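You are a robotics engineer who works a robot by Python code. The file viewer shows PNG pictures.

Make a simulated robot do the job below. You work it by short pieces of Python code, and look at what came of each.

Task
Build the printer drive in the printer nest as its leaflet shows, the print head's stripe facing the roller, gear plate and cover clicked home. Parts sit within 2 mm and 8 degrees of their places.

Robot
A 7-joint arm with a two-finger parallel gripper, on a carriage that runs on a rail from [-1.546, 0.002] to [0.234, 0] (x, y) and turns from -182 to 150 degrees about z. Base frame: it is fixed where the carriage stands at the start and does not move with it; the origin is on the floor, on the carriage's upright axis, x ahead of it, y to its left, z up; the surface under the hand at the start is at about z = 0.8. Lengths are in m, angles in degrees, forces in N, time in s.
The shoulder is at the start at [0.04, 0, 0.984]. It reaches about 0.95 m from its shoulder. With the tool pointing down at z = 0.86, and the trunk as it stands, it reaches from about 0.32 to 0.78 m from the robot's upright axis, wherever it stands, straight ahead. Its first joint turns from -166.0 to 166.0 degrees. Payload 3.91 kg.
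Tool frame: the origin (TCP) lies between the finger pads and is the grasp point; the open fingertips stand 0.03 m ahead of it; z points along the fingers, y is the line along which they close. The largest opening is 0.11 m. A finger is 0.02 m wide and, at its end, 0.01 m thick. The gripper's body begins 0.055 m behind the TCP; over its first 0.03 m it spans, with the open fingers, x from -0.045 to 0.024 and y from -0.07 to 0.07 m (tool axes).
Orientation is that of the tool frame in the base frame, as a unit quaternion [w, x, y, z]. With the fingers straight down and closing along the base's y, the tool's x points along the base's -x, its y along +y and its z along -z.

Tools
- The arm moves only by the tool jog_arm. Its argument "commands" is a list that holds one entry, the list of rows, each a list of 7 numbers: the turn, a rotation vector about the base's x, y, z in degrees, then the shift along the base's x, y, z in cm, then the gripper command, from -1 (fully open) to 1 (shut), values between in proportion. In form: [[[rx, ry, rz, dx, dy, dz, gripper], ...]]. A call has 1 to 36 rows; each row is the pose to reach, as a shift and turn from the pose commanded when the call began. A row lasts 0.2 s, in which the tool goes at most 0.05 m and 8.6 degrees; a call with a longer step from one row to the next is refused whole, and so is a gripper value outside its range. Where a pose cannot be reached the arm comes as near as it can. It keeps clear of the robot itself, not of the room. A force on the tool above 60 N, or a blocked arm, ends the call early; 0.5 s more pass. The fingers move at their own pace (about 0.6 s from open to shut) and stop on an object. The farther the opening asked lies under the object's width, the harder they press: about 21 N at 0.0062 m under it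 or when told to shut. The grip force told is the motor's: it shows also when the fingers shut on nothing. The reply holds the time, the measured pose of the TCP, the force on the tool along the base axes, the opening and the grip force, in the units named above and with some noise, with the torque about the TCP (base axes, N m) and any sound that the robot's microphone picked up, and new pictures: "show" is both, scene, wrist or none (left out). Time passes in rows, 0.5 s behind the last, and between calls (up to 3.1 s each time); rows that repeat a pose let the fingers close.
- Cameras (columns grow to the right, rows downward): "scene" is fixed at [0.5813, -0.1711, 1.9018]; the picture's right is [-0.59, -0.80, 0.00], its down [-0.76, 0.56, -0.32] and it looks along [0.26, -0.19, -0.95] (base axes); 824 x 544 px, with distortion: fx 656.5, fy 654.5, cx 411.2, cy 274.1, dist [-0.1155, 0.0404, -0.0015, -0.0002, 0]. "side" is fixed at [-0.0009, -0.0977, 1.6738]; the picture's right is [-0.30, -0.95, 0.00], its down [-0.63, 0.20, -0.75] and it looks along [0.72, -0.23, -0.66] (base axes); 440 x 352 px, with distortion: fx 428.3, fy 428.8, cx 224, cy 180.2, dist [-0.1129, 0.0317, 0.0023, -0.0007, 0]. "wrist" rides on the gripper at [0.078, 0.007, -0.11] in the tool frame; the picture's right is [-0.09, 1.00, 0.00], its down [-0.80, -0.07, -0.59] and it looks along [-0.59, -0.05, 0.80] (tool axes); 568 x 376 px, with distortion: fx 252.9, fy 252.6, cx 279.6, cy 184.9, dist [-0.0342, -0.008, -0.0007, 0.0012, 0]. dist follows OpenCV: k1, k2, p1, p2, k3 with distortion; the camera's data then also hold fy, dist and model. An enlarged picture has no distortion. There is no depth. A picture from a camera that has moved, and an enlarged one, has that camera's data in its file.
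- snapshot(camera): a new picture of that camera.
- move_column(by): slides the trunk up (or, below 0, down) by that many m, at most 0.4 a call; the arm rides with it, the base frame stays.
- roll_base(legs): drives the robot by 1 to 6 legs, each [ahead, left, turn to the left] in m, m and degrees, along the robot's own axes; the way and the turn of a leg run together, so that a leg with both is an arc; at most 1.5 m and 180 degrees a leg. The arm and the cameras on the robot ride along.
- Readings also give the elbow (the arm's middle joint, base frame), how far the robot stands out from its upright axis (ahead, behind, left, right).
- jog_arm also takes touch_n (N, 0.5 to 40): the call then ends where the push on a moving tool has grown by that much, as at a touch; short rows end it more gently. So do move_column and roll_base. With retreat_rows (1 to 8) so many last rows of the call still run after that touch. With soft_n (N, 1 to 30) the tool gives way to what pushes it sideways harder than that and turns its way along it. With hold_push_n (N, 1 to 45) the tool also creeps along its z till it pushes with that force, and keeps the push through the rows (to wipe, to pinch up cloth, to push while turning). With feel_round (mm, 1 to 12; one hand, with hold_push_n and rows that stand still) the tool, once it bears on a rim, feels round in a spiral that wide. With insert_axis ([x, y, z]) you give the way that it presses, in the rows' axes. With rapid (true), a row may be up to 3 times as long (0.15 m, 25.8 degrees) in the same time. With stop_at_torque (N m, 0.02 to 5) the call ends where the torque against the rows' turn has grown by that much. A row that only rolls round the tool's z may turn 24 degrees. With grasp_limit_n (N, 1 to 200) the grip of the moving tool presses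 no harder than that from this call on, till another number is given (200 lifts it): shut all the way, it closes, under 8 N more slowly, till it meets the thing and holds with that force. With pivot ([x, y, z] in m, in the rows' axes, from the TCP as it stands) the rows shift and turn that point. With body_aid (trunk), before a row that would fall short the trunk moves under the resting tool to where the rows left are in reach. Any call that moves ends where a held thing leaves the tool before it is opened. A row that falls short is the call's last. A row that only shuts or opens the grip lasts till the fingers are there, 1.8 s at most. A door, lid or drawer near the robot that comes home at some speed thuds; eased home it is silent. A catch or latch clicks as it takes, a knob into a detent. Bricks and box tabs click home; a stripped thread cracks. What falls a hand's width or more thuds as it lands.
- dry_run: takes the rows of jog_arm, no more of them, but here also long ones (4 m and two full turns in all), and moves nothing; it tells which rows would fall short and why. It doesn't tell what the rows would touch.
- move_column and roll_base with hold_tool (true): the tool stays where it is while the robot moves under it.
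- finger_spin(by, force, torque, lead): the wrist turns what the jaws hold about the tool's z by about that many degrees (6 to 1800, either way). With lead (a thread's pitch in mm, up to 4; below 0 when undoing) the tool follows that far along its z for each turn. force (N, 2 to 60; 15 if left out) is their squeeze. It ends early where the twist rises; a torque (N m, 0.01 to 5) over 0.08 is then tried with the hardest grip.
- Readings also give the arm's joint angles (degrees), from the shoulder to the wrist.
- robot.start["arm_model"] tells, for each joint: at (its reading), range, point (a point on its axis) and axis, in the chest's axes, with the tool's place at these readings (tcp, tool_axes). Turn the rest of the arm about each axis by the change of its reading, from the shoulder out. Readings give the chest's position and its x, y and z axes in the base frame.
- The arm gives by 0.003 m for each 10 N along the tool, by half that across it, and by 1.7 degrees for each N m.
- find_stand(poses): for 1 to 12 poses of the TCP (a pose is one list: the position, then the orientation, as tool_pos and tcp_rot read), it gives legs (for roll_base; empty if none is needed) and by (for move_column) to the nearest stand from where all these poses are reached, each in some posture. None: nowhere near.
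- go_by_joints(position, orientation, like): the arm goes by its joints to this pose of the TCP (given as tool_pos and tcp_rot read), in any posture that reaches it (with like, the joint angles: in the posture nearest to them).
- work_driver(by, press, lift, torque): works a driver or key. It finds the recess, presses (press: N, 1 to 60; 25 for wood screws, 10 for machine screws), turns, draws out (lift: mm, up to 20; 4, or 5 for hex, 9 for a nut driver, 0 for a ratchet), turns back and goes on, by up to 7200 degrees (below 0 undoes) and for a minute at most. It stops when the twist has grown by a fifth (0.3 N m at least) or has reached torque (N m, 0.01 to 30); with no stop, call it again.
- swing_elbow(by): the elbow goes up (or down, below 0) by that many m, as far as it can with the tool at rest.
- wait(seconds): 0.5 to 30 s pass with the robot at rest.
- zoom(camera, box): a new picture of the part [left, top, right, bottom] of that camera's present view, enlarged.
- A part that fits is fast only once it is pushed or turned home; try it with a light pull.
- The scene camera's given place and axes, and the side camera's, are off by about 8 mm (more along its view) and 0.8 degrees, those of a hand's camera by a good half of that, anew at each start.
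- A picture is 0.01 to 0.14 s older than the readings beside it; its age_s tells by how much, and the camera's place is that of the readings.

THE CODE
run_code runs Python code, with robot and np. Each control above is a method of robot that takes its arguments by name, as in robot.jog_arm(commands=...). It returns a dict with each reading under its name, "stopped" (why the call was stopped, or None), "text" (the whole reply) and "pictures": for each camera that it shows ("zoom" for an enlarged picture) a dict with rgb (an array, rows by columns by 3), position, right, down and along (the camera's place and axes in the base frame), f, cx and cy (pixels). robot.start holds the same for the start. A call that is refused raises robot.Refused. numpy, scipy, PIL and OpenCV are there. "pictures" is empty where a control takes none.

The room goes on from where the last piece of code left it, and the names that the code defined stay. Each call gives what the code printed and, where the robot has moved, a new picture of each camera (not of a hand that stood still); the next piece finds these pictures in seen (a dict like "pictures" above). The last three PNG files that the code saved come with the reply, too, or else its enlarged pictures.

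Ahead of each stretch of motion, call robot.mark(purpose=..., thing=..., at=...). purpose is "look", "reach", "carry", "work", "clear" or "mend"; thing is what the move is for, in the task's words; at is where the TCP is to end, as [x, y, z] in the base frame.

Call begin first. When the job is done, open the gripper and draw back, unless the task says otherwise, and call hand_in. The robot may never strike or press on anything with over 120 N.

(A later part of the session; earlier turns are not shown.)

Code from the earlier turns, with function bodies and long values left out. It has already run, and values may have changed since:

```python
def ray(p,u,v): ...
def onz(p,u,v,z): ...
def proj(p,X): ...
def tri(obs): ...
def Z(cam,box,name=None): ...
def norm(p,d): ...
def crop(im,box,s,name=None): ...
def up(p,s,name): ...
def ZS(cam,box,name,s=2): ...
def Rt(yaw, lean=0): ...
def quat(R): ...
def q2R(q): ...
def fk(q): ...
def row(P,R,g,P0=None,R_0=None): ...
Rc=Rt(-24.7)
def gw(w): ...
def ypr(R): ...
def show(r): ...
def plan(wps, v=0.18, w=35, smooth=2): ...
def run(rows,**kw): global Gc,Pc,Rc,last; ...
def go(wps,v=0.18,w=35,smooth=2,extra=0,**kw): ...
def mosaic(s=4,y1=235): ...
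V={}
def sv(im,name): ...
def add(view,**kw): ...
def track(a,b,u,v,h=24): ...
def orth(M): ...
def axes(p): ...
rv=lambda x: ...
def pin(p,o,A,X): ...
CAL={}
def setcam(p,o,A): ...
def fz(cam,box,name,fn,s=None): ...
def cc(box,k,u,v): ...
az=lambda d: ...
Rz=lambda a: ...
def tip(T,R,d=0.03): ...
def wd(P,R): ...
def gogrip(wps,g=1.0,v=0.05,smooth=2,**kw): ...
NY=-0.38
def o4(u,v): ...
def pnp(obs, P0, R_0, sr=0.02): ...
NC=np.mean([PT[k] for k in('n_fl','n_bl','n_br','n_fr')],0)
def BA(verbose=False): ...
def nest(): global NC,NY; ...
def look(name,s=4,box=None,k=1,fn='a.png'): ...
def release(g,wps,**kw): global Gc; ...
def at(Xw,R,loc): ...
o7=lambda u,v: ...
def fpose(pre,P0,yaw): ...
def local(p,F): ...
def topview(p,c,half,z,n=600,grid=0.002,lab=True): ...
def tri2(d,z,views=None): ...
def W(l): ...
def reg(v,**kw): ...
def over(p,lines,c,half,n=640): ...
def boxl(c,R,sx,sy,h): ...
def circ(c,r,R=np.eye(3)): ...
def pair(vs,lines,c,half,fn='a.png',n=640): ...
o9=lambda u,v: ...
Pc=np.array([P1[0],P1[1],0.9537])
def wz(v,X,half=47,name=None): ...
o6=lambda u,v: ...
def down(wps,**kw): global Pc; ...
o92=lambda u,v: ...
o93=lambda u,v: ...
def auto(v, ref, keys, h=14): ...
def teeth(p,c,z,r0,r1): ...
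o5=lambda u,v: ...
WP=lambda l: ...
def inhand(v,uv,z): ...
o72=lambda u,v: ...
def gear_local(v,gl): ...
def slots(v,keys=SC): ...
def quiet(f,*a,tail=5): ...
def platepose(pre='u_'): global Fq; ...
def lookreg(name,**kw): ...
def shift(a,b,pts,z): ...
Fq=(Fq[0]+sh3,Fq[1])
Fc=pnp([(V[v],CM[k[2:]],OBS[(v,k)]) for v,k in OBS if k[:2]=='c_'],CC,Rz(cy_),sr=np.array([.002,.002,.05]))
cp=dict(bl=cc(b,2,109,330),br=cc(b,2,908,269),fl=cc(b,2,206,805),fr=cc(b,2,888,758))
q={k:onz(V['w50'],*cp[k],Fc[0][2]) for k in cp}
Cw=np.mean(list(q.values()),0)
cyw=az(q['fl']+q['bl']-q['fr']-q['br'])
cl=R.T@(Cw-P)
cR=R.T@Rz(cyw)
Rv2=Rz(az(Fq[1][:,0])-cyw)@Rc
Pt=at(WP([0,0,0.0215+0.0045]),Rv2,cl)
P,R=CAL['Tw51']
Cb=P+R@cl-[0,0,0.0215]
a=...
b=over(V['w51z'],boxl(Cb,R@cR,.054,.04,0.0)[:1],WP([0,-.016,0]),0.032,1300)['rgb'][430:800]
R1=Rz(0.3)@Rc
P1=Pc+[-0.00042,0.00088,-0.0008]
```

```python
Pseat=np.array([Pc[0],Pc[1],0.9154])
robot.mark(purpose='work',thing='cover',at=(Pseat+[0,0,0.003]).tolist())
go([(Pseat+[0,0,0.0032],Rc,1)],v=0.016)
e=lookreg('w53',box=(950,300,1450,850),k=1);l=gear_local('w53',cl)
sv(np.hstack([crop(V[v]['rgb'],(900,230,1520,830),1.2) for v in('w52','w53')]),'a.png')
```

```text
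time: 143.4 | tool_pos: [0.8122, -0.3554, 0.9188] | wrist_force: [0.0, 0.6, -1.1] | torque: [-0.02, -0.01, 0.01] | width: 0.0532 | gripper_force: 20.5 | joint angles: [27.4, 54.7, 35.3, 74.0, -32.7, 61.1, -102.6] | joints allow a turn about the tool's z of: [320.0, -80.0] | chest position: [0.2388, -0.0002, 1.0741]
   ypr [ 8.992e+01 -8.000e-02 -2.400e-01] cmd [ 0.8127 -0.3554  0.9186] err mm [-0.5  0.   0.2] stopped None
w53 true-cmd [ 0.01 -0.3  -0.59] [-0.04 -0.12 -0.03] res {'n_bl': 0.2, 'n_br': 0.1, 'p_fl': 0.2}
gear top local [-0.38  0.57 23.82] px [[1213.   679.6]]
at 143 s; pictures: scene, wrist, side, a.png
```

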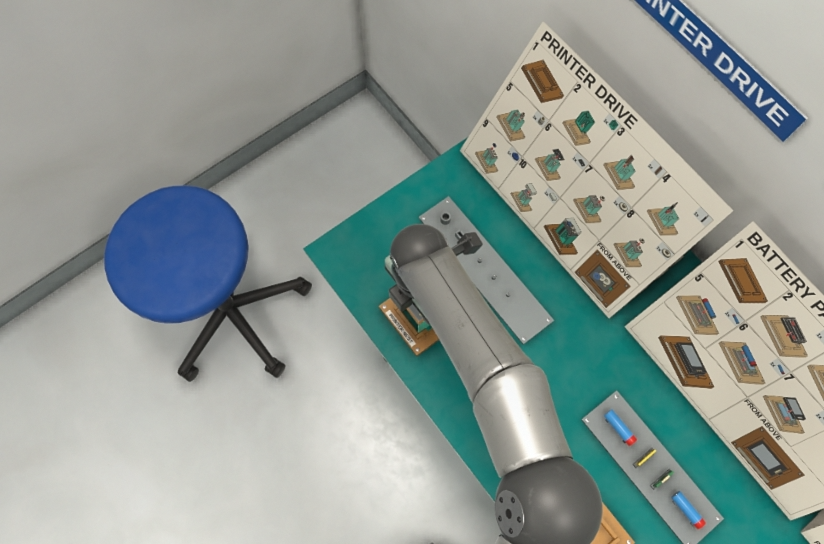

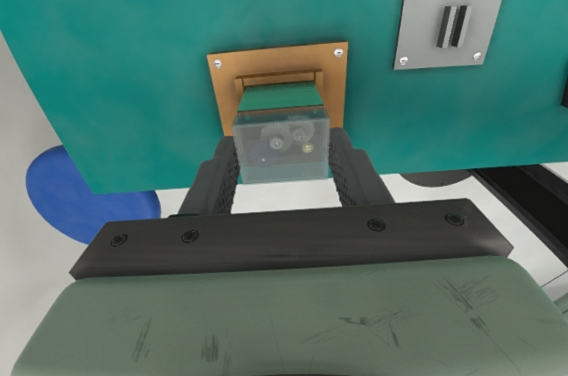

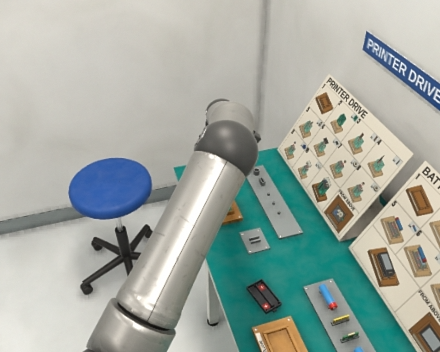

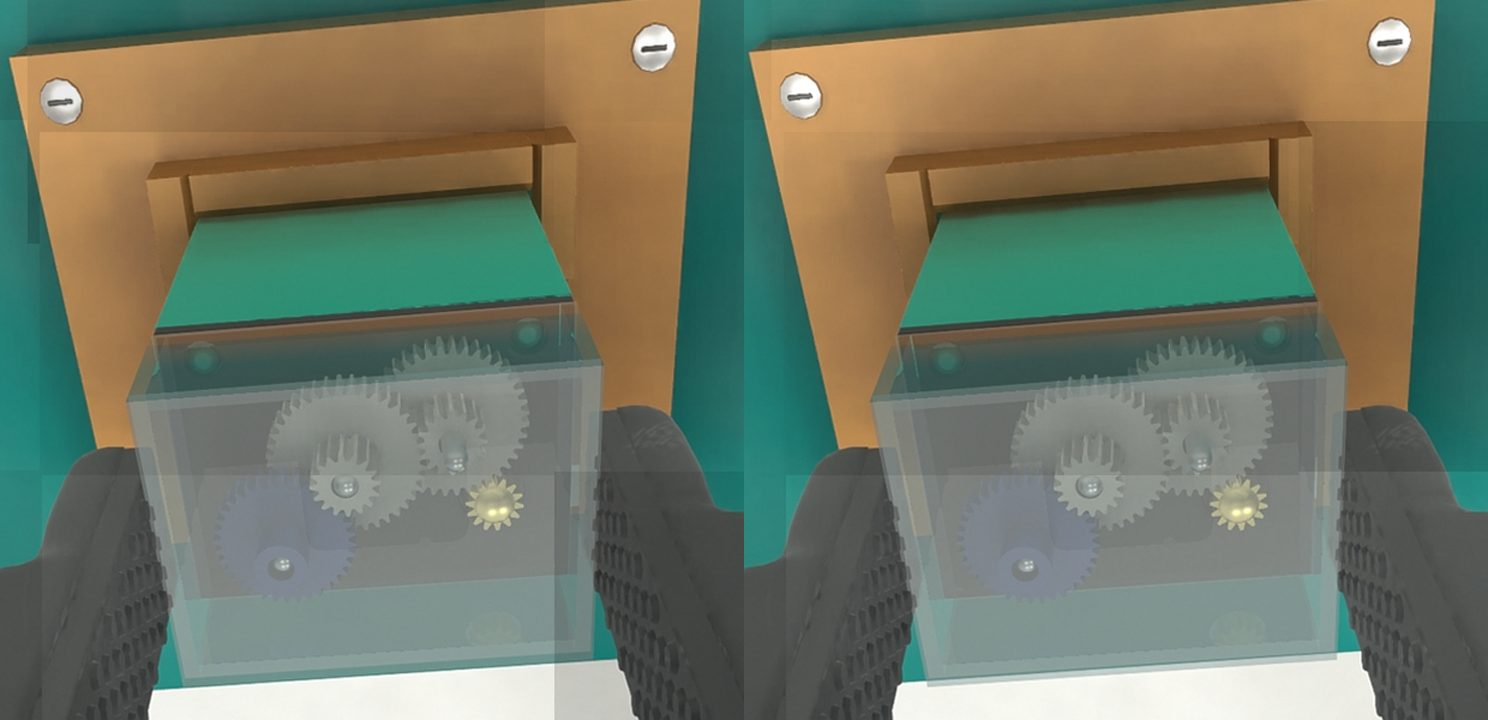

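```python
robot.mark(purpose='carry',thing='printer drive',at=(Pc+[0.0003,-0.0002,-0.0036]).tolist())
go([(Pc+[0.0003,-0.0002,-0.0038],Rc,1)],v=0.008)
Pend=np.array([0.66,-0.41,1.04])
robot.mark(purpose='clear',thing='printer drive',at=Pend.tolist())
release(gw(0.07),[(Pc+[0,0,0.045],Rc,gw(0.075),0.08),(Pend,Rc,-1)],v=0.15,smooth=2)
fz('scene',[385,270,455,335],'sM','a.png');fz('side',[185,165,259,230],'e4','b.png');
```

```text
time: 144.5 | tool_pos: [0.814, -0.3565, 0.9177] | wrist_force: [0.1, -0.3, 2.0] | torque: [-0.01, 0.0, -0.05] | width: 0.0532 | gripper_force: 21.0 | joint angles: [27.2, 55.0, 35.2, 73.7, -32.7, 61.1, -102.6] | joints allow a turn about the tool's z of: [320.0, -80.0] | chest position: [0.2386, -0.0001, 1.0742]
   ypr [ 9.0e+01 -2.4e-01 -8.0e-02] cmd [ 0.813  -0.3556  0.9148] err mm [ 1.  -0.9  2.9] stopped None
time: 147.5 | tool_pos: [0.6598, -0.4123, 1.0423] | wrist_force: [-0.3, -0.1, 0.3] | torque: [-0.02, 0.02, -0.01] | width: 0.1081 | gripper_force: 0.1 | joint angles: [49.1, 34.6, 40.6, 90.1, -24.3, 64.3, -117.5] | joints allow a turn about the tool's z of: [350.0, -80.0] | chest position: [0.2388, -0.0002, 1.0741]
   ypr [ 9.0e+01 -2.4e-01 -8.0e-02] cmd [ 0.66 -0.41  1.04] err mm [-0.2 -2.3  2.3] stopped None
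at 148 s; pictures: scene, wrist, side, a.png, b.png
```

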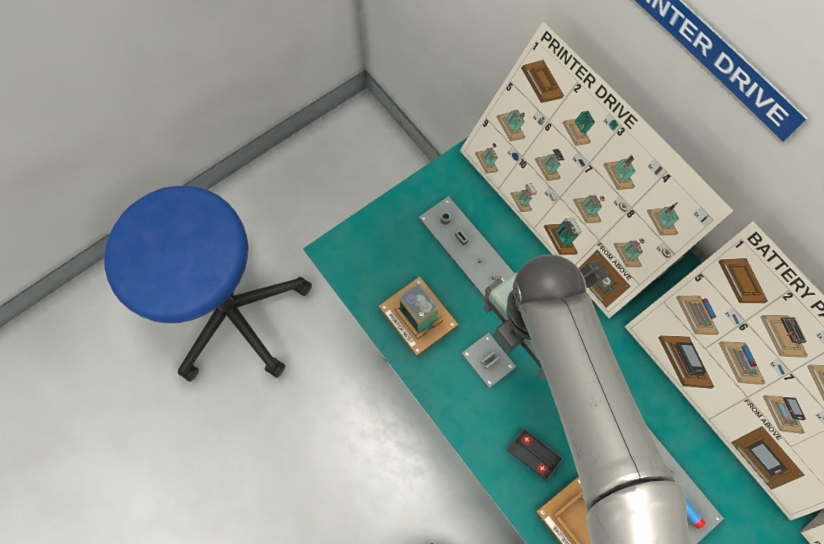

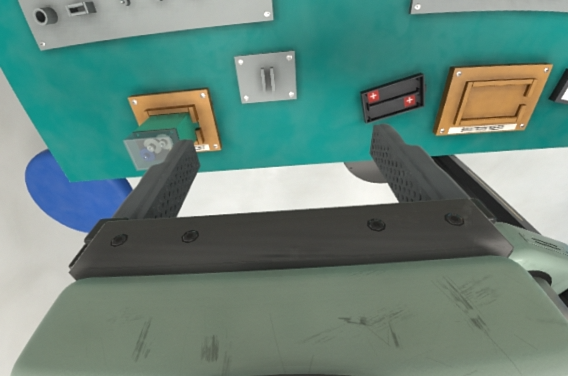

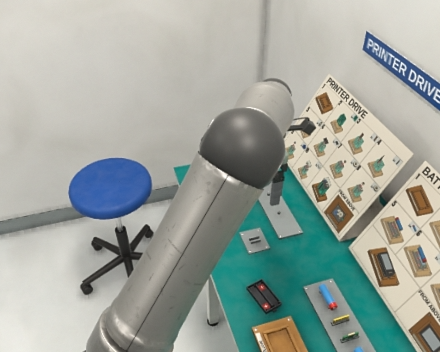

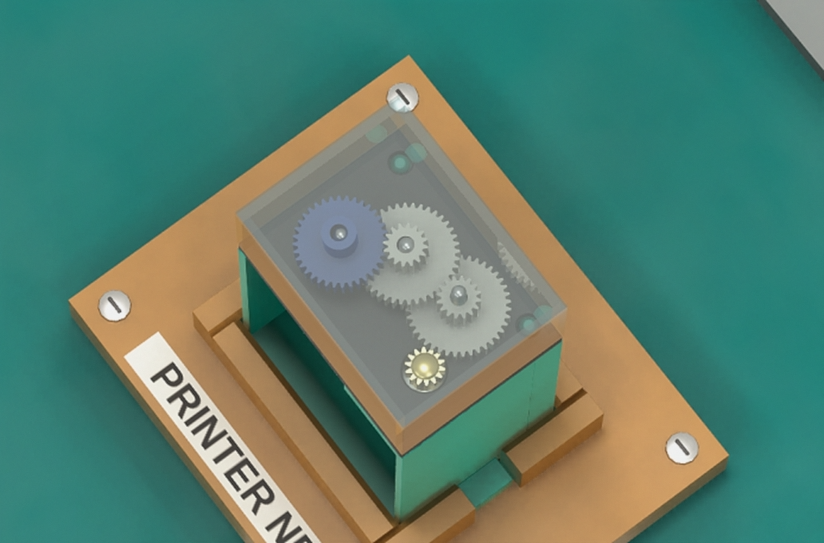

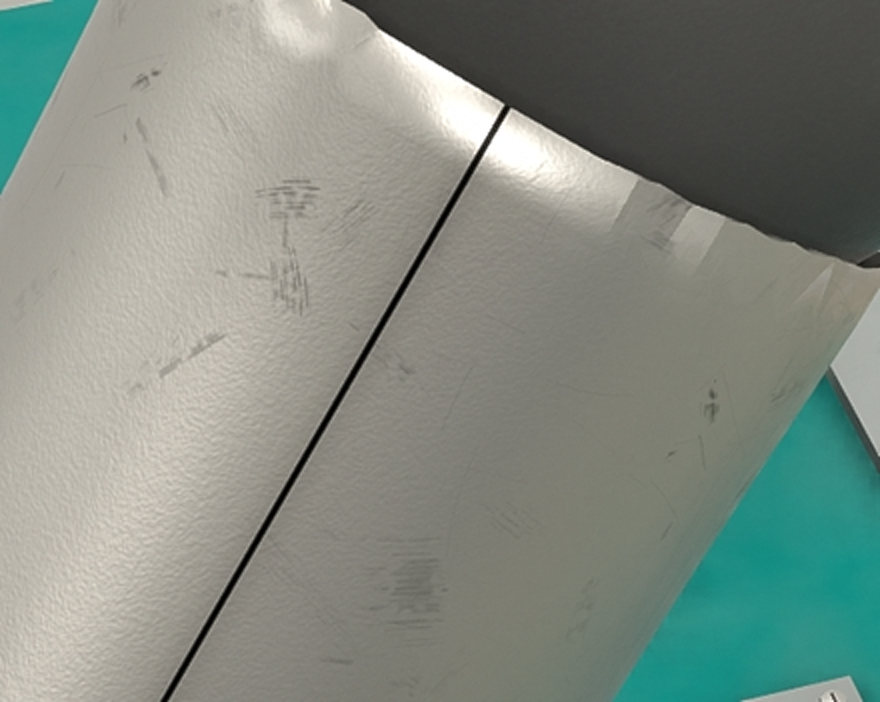

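```python
lookreg('w54',box=(0,0,8,8));base=np.array([NC[0],NC[1],0.8108]);Rn_=Rz(NY)
wz('w54',base+[0,0,.05],55)
L=boxl(base+[0,0,.061],Rn_,.054,.04,.0245)+[circ(base+Rn_@[x,y,.064+z],r) for x,y,z,r in((-.0104,-.0063,.0036,.0104),(.00335,-.0041,.008,.0104),(.0125,.0053,.0118,.0095),(-.0159,.0061,.0035,.0043))]
pair(['sM','w54z'],L,base+[0,0,.06],0.05,'a.png',760);
```

```text
w54 true-cmd [ 0.09 -1.1   0.85] [-0.14 -0.04  0.01] res {'n_fr': 0.3, 'n_bl': 0.2, 'n_br': 0.1, 'p_fl': 0.3, 'p_bl': 0.1, 'p_br': 0.3, 'r_fr': 0.2, 'r_fl': 0.5}
at 148 s; pictures: a.png
```

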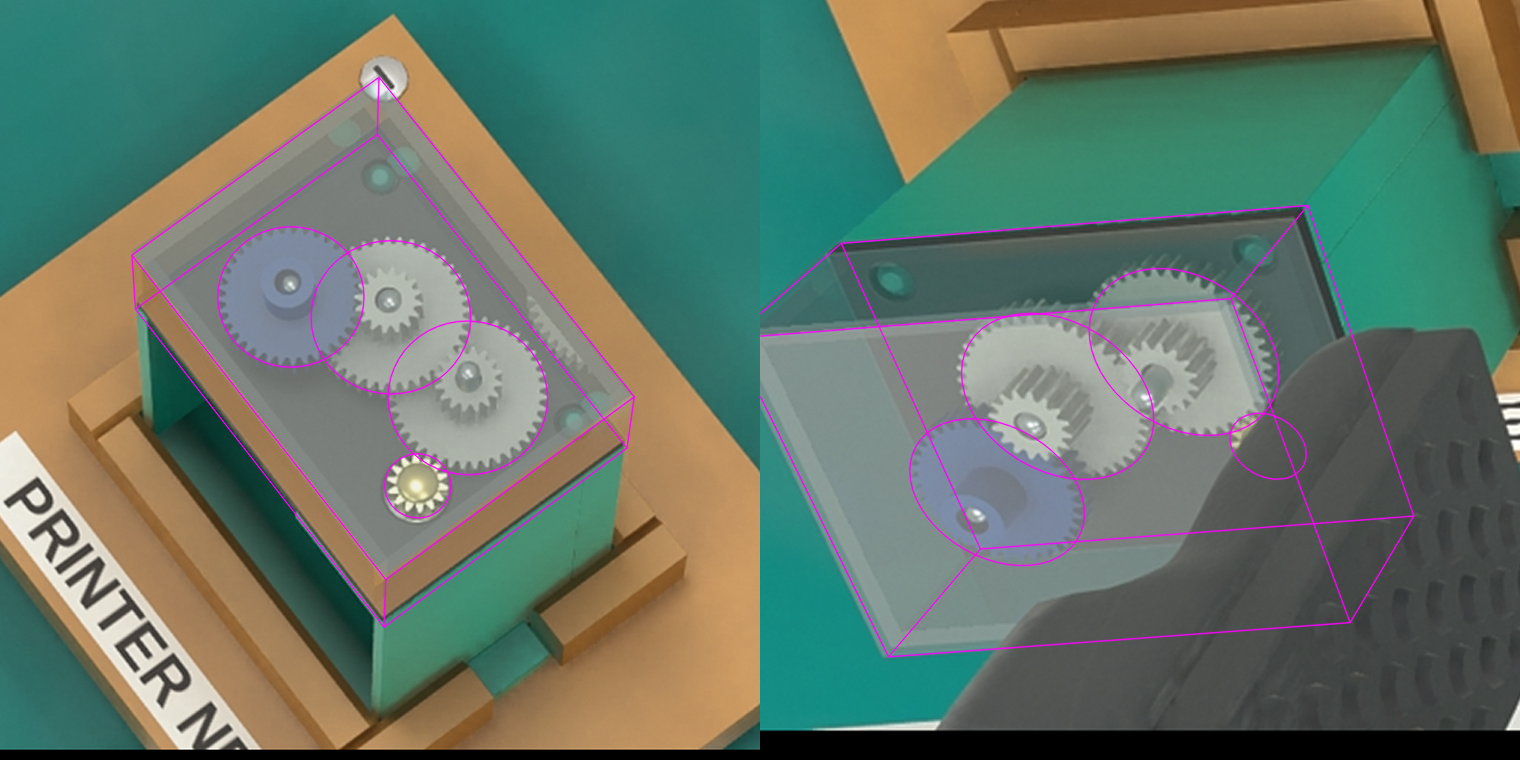

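Request:
hand_in()

```text
Handed in.
```

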